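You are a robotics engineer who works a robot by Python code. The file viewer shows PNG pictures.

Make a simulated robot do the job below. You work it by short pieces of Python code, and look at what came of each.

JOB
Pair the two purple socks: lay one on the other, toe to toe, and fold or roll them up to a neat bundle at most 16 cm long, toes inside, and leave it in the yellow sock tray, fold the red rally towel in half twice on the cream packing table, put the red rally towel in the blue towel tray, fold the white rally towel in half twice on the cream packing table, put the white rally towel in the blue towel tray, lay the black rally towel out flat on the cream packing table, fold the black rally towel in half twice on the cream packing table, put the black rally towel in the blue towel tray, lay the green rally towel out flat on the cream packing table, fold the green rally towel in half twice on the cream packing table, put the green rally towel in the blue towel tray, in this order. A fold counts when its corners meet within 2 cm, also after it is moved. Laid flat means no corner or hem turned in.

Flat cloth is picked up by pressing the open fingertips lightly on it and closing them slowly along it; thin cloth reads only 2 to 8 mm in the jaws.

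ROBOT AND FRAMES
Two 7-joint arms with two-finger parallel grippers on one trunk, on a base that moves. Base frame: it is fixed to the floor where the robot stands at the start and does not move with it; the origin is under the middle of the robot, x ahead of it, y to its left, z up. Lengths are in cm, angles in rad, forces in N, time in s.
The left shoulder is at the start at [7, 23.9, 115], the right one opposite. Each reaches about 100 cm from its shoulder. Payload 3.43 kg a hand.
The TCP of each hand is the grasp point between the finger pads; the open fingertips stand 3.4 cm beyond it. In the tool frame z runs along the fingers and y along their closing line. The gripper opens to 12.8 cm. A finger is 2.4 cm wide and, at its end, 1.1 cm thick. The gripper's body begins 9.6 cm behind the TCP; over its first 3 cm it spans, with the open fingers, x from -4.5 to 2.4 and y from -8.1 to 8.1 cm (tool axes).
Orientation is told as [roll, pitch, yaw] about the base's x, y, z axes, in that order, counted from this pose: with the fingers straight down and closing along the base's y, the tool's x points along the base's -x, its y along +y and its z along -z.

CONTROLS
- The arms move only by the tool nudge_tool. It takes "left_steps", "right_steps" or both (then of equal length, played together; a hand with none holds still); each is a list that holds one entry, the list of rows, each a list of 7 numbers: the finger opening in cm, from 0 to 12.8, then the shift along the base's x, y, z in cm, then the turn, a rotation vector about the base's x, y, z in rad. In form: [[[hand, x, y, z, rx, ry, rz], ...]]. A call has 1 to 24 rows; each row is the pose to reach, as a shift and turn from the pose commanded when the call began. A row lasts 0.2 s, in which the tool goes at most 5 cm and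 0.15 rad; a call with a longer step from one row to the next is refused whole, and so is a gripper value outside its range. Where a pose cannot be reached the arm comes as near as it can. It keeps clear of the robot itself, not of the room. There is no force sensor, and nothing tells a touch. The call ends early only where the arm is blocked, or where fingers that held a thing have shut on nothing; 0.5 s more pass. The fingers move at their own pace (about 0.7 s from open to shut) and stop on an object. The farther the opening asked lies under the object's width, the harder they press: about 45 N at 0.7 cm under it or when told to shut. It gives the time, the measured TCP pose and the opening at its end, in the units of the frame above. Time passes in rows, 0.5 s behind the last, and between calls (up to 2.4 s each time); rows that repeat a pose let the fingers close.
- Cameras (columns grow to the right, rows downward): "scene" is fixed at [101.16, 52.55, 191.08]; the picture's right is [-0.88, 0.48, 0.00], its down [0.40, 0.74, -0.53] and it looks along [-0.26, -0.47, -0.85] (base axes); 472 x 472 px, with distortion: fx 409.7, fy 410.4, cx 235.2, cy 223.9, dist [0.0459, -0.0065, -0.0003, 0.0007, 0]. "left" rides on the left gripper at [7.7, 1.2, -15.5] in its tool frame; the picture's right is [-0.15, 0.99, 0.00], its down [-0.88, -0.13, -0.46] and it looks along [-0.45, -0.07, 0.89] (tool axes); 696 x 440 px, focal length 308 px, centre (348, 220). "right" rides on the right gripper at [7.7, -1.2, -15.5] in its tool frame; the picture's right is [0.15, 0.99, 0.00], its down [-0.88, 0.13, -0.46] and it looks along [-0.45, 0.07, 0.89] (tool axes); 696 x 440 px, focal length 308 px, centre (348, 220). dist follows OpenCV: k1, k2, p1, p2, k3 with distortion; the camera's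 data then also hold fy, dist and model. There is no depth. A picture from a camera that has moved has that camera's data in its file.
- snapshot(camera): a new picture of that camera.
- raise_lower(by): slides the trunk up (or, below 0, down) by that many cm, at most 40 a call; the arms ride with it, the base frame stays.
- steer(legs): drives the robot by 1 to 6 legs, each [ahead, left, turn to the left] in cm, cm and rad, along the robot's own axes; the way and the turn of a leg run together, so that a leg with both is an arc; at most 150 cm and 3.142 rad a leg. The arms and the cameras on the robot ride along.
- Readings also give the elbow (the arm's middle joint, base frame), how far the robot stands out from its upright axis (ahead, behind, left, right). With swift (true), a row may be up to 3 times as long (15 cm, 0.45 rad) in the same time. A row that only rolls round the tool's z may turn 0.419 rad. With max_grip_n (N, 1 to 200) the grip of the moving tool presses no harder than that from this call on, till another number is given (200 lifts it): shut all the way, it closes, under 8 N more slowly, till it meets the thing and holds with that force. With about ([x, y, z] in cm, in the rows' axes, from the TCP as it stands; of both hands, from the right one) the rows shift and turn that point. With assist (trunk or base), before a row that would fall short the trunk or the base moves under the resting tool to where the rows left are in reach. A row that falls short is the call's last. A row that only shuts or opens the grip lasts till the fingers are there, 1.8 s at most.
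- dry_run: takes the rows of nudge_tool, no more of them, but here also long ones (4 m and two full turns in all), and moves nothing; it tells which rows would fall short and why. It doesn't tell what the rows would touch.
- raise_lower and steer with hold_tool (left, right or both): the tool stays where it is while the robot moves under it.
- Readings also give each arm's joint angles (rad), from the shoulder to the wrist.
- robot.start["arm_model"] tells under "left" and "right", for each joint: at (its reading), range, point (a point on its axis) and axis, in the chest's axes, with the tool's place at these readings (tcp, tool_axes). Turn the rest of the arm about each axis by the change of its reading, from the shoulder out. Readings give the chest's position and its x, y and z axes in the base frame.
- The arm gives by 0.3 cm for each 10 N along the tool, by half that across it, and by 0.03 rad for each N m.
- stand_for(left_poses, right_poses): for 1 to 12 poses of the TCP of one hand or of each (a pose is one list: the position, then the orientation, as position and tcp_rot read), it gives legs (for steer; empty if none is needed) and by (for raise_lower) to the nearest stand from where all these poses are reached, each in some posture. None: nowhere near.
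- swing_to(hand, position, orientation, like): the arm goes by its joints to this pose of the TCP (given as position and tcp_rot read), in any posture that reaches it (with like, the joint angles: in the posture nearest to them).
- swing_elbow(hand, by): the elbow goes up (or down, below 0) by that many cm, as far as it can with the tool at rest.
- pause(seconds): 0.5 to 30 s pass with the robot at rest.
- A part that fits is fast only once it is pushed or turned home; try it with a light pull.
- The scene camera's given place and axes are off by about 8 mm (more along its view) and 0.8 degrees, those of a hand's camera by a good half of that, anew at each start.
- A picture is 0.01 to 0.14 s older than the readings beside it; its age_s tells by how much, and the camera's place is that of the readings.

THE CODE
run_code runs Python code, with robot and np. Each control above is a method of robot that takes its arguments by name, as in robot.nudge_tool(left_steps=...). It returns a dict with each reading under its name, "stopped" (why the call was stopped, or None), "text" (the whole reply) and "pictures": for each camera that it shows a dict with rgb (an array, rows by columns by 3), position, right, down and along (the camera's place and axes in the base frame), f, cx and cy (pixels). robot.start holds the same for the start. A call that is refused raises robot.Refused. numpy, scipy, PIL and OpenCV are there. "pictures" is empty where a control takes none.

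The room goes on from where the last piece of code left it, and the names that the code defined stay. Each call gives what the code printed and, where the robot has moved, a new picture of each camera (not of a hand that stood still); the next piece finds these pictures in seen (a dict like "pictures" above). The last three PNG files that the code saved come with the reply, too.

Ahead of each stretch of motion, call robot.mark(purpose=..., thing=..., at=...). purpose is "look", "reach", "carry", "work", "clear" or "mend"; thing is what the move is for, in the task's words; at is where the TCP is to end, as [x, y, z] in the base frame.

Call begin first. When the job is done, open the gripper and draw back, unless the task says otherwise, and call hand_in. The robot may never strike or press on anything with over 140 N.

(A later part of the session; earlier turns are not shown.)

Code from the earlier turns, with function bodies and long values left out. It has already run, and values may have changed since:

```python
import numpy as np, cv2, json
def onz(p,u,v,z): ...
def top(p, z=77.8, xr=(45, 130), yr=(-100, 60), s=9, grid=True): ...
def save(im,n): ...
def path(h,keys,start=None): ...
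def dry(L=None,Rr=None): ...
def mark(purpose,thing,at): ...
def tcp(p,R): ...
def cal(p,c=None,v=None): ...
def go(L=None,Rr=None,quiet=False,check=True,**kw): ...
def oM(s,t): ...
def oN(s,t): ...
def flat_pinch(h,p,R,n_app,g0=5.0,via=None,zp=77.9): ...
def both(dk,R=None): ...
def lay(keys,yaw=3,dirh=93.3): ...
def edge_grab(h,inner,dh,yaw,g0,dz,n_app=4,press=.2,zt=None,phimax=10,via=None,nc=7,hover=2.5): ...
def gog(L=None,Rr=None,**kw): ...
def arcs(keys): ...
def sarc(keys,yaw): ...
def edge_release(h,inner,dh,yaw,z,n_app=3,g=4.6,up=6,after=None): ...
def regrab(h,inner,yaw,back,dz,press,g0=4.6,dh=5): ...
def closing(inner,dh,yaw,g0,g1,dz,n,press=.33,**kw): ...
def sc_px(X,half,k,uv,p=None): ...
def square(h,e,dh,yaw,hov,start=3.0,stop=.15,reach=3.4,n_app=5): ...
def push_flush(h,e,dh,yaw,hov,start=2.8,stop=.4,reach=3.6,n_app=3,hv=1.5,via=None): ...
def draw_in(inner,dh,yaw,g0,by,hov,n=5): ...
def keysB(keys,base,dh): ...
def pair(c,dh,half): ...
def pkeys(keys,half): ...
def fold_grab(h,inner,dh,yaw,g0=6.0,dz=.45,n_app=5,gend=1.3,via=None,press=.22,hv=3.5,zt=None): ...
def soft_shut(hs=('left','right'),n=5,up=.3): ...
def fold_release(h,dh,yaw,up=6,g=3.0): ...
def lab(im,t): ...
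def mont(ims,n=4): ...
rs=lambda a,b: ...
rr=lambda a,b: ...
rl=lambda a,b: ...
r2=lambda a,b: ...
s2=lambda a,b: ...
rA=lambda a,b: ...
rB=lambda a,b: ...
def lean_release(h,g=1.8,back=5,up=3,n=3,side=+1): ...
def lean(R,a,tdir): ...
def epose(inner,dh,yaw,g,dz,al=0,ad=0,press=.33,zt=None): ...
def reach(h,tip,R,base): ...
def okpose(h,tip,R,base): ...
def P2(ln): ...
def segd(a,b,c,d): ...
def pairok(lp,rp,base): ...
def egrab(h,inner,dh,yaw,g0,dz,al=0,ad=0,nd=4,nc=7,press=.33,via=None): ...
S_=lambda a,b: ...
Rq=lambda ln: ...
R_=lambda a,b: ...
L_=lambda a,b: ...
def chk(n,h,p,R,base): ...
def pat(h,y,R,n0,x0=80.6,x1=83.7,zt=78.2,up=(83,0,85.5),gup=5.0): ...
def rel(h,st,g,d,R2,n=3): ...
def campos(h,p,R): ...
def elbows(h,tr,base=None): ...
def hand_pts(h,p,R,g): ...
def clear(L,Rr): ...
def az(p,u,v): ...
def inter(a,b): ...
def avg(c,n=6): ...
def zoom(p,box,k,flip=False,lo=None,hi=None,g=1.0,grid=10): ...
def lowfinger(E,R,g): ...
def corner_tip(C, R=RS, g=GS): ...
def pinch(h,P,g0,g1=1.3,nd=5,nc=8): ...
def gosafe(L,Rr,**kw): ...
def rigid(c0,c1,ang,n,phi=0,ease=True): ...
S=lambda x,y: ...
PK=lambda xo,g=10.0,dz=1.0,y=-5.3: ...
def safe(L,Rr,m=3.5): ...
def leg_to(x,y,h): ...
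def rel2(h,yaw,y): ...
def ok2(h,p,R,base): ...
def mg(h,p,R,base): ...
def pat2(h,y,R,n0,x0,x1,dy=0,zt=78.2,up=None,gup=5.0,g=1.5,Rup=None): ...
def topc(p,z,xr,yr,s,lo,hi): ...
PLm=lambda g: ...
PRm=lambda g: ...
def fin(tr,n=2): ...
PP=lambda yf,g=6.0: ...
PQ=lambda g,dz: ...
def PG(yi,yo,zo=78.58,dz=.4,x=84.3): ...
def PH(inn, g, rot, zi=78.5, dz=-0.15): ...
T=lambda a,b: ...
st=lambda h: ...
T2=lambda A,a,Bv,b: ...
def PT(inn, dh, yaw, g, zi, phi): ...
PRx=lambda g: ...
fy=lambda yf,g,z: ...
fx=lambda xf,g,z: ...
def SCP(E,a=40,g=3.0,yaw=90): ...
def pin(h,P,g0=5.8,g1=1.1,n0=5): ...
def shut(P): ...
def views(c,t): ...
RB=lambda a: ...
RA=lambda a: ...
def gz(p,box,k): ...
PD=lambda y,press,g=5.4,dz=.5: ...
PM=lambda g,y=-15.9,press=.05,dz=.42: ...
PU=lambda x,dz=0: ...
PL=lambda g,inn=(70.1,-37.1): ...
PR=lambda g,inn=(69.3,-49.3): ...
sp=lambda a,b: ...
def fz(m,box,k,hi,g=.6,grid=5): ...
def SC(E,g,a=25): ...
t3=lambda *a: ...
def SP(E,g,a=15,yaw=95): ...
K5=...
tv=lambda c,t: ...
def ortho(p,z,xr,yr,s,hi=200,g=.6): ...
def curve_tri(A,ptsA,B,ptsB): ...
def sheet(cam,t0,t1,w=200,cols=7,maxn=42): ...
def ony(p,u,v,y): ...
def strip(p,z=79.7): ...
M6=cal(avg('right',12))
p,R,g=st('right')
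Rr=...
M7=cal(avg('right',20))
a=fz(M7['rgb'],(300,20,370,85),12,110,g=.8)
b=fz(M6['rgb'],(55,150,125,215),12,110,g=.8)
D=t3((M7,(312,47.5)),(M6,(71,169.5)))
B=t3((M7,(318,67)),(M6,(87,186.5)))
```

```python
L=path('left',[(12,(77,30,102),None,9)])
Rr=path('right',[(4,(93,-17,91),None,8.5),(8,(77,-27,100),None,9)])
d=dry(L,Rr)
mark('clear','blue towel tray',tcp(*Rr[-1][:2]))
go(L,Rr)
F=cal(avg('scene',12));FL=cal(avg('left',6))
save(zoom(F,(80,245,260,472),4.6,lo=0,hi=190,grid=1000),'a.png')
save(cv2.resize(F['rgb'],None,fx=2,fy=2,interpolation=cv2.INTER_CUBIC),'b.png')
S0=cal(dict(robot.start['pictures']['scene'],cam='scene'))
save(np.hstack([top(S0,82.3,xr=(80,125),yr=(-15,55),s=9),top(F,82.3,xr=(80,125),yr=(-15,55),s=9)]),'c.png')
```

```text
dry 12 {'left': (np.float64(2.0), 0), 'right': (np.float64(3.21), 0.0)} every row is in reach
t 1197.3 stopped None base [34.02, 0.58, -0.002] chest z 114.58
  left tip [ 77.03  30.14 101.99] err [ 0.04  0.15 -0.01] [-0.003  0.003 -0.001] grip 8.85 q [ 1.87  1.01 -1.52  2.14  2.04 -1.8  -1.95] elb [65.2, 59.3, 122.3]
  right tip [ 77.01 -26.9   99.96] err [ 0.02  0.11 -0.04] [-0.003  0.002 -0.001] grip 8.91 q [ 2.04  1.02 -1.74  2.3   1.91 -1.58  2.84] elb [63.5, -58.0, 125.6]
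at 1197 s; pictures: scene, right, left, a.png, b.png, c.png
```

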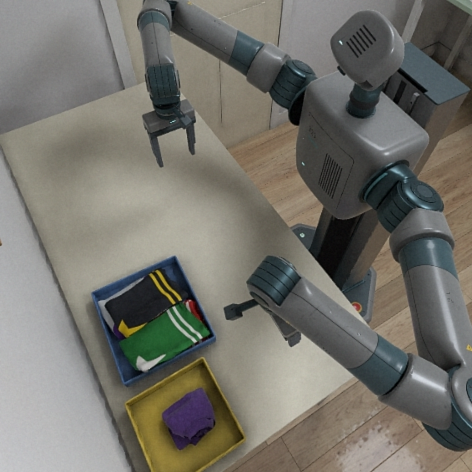

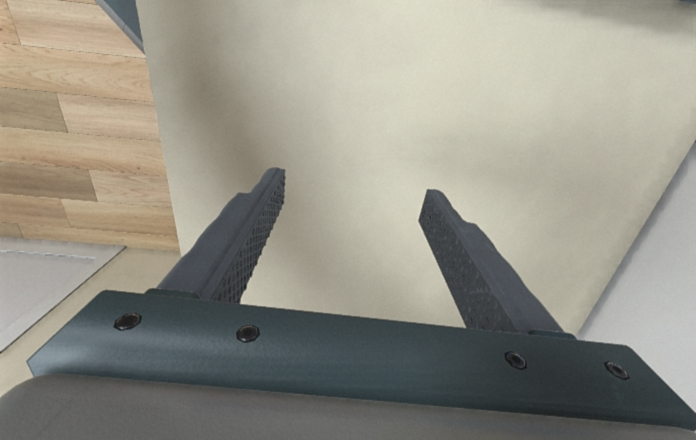

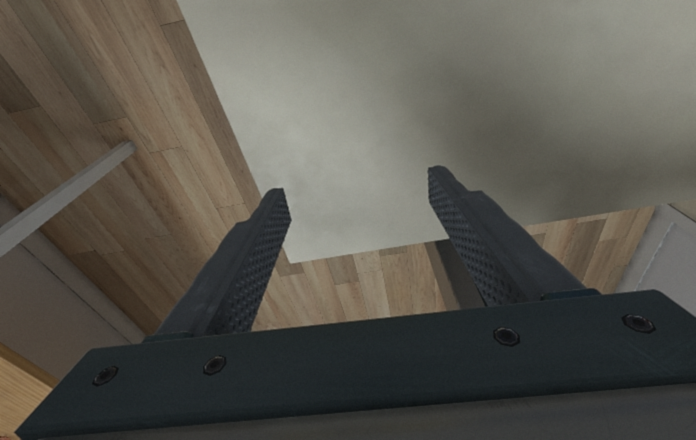

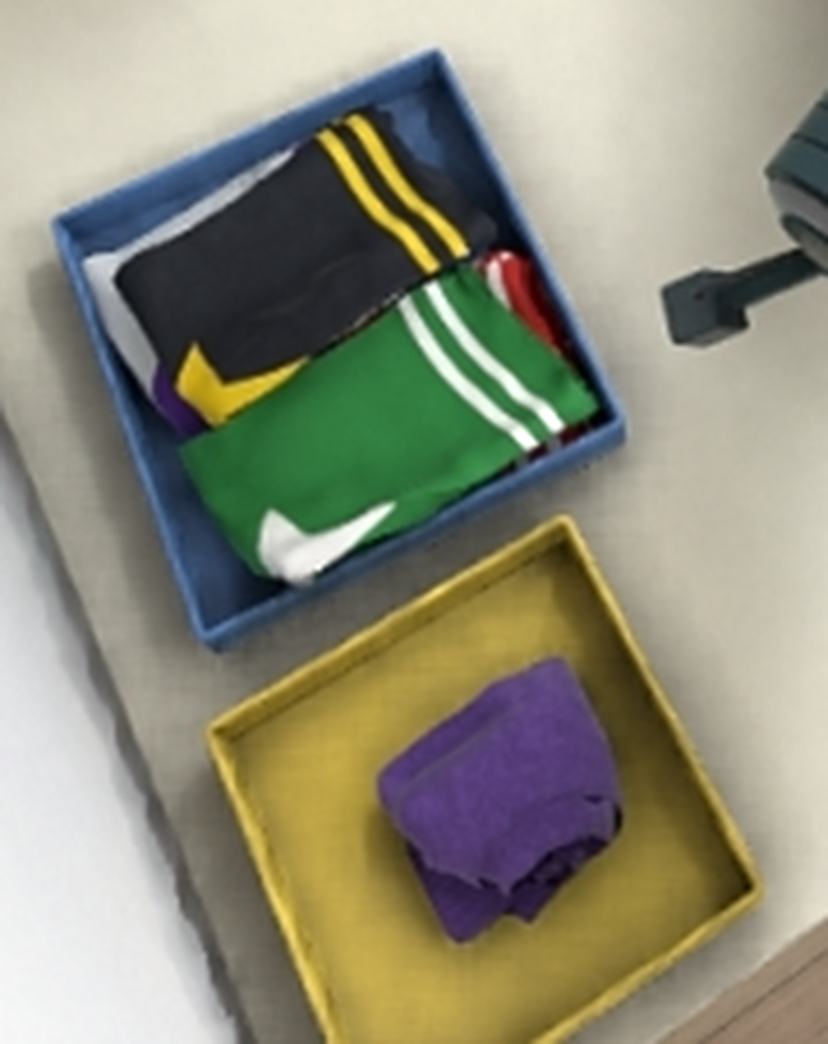

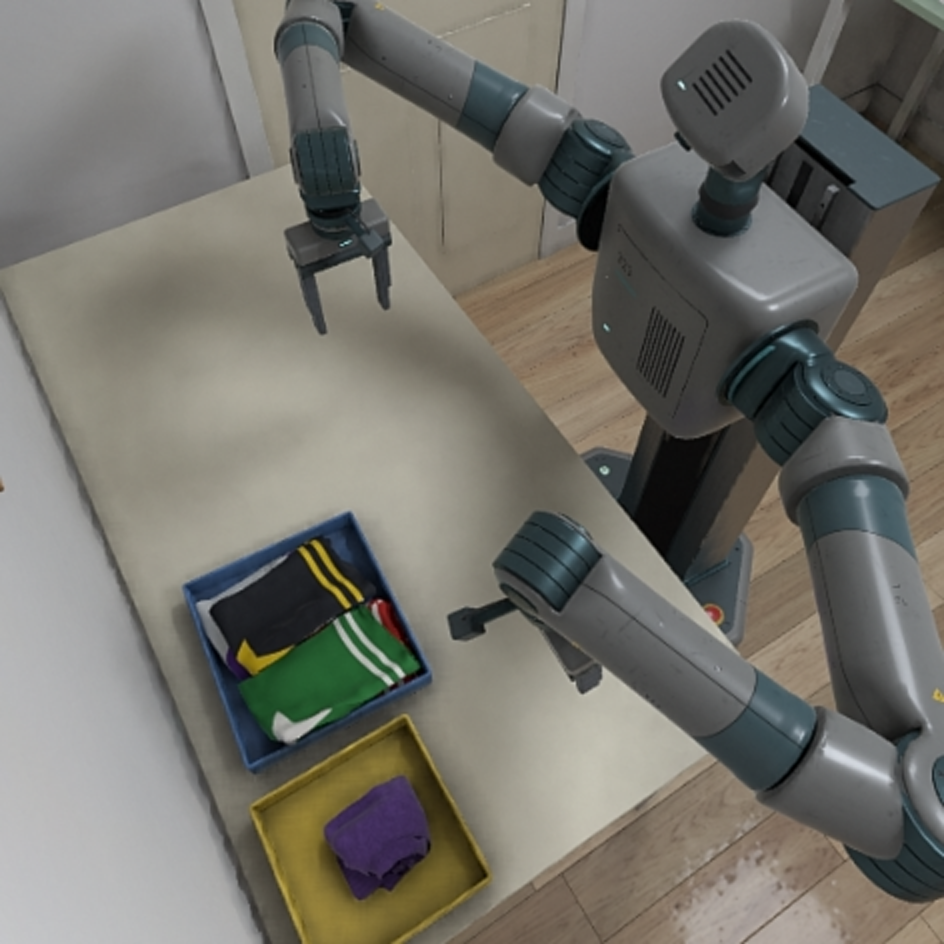

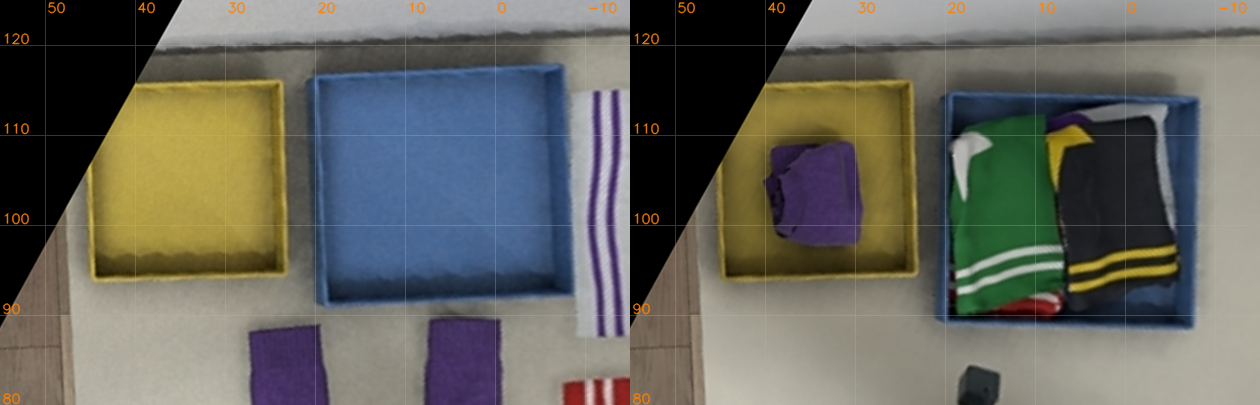

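Request:
hand_in()

```text
Handed in.
```

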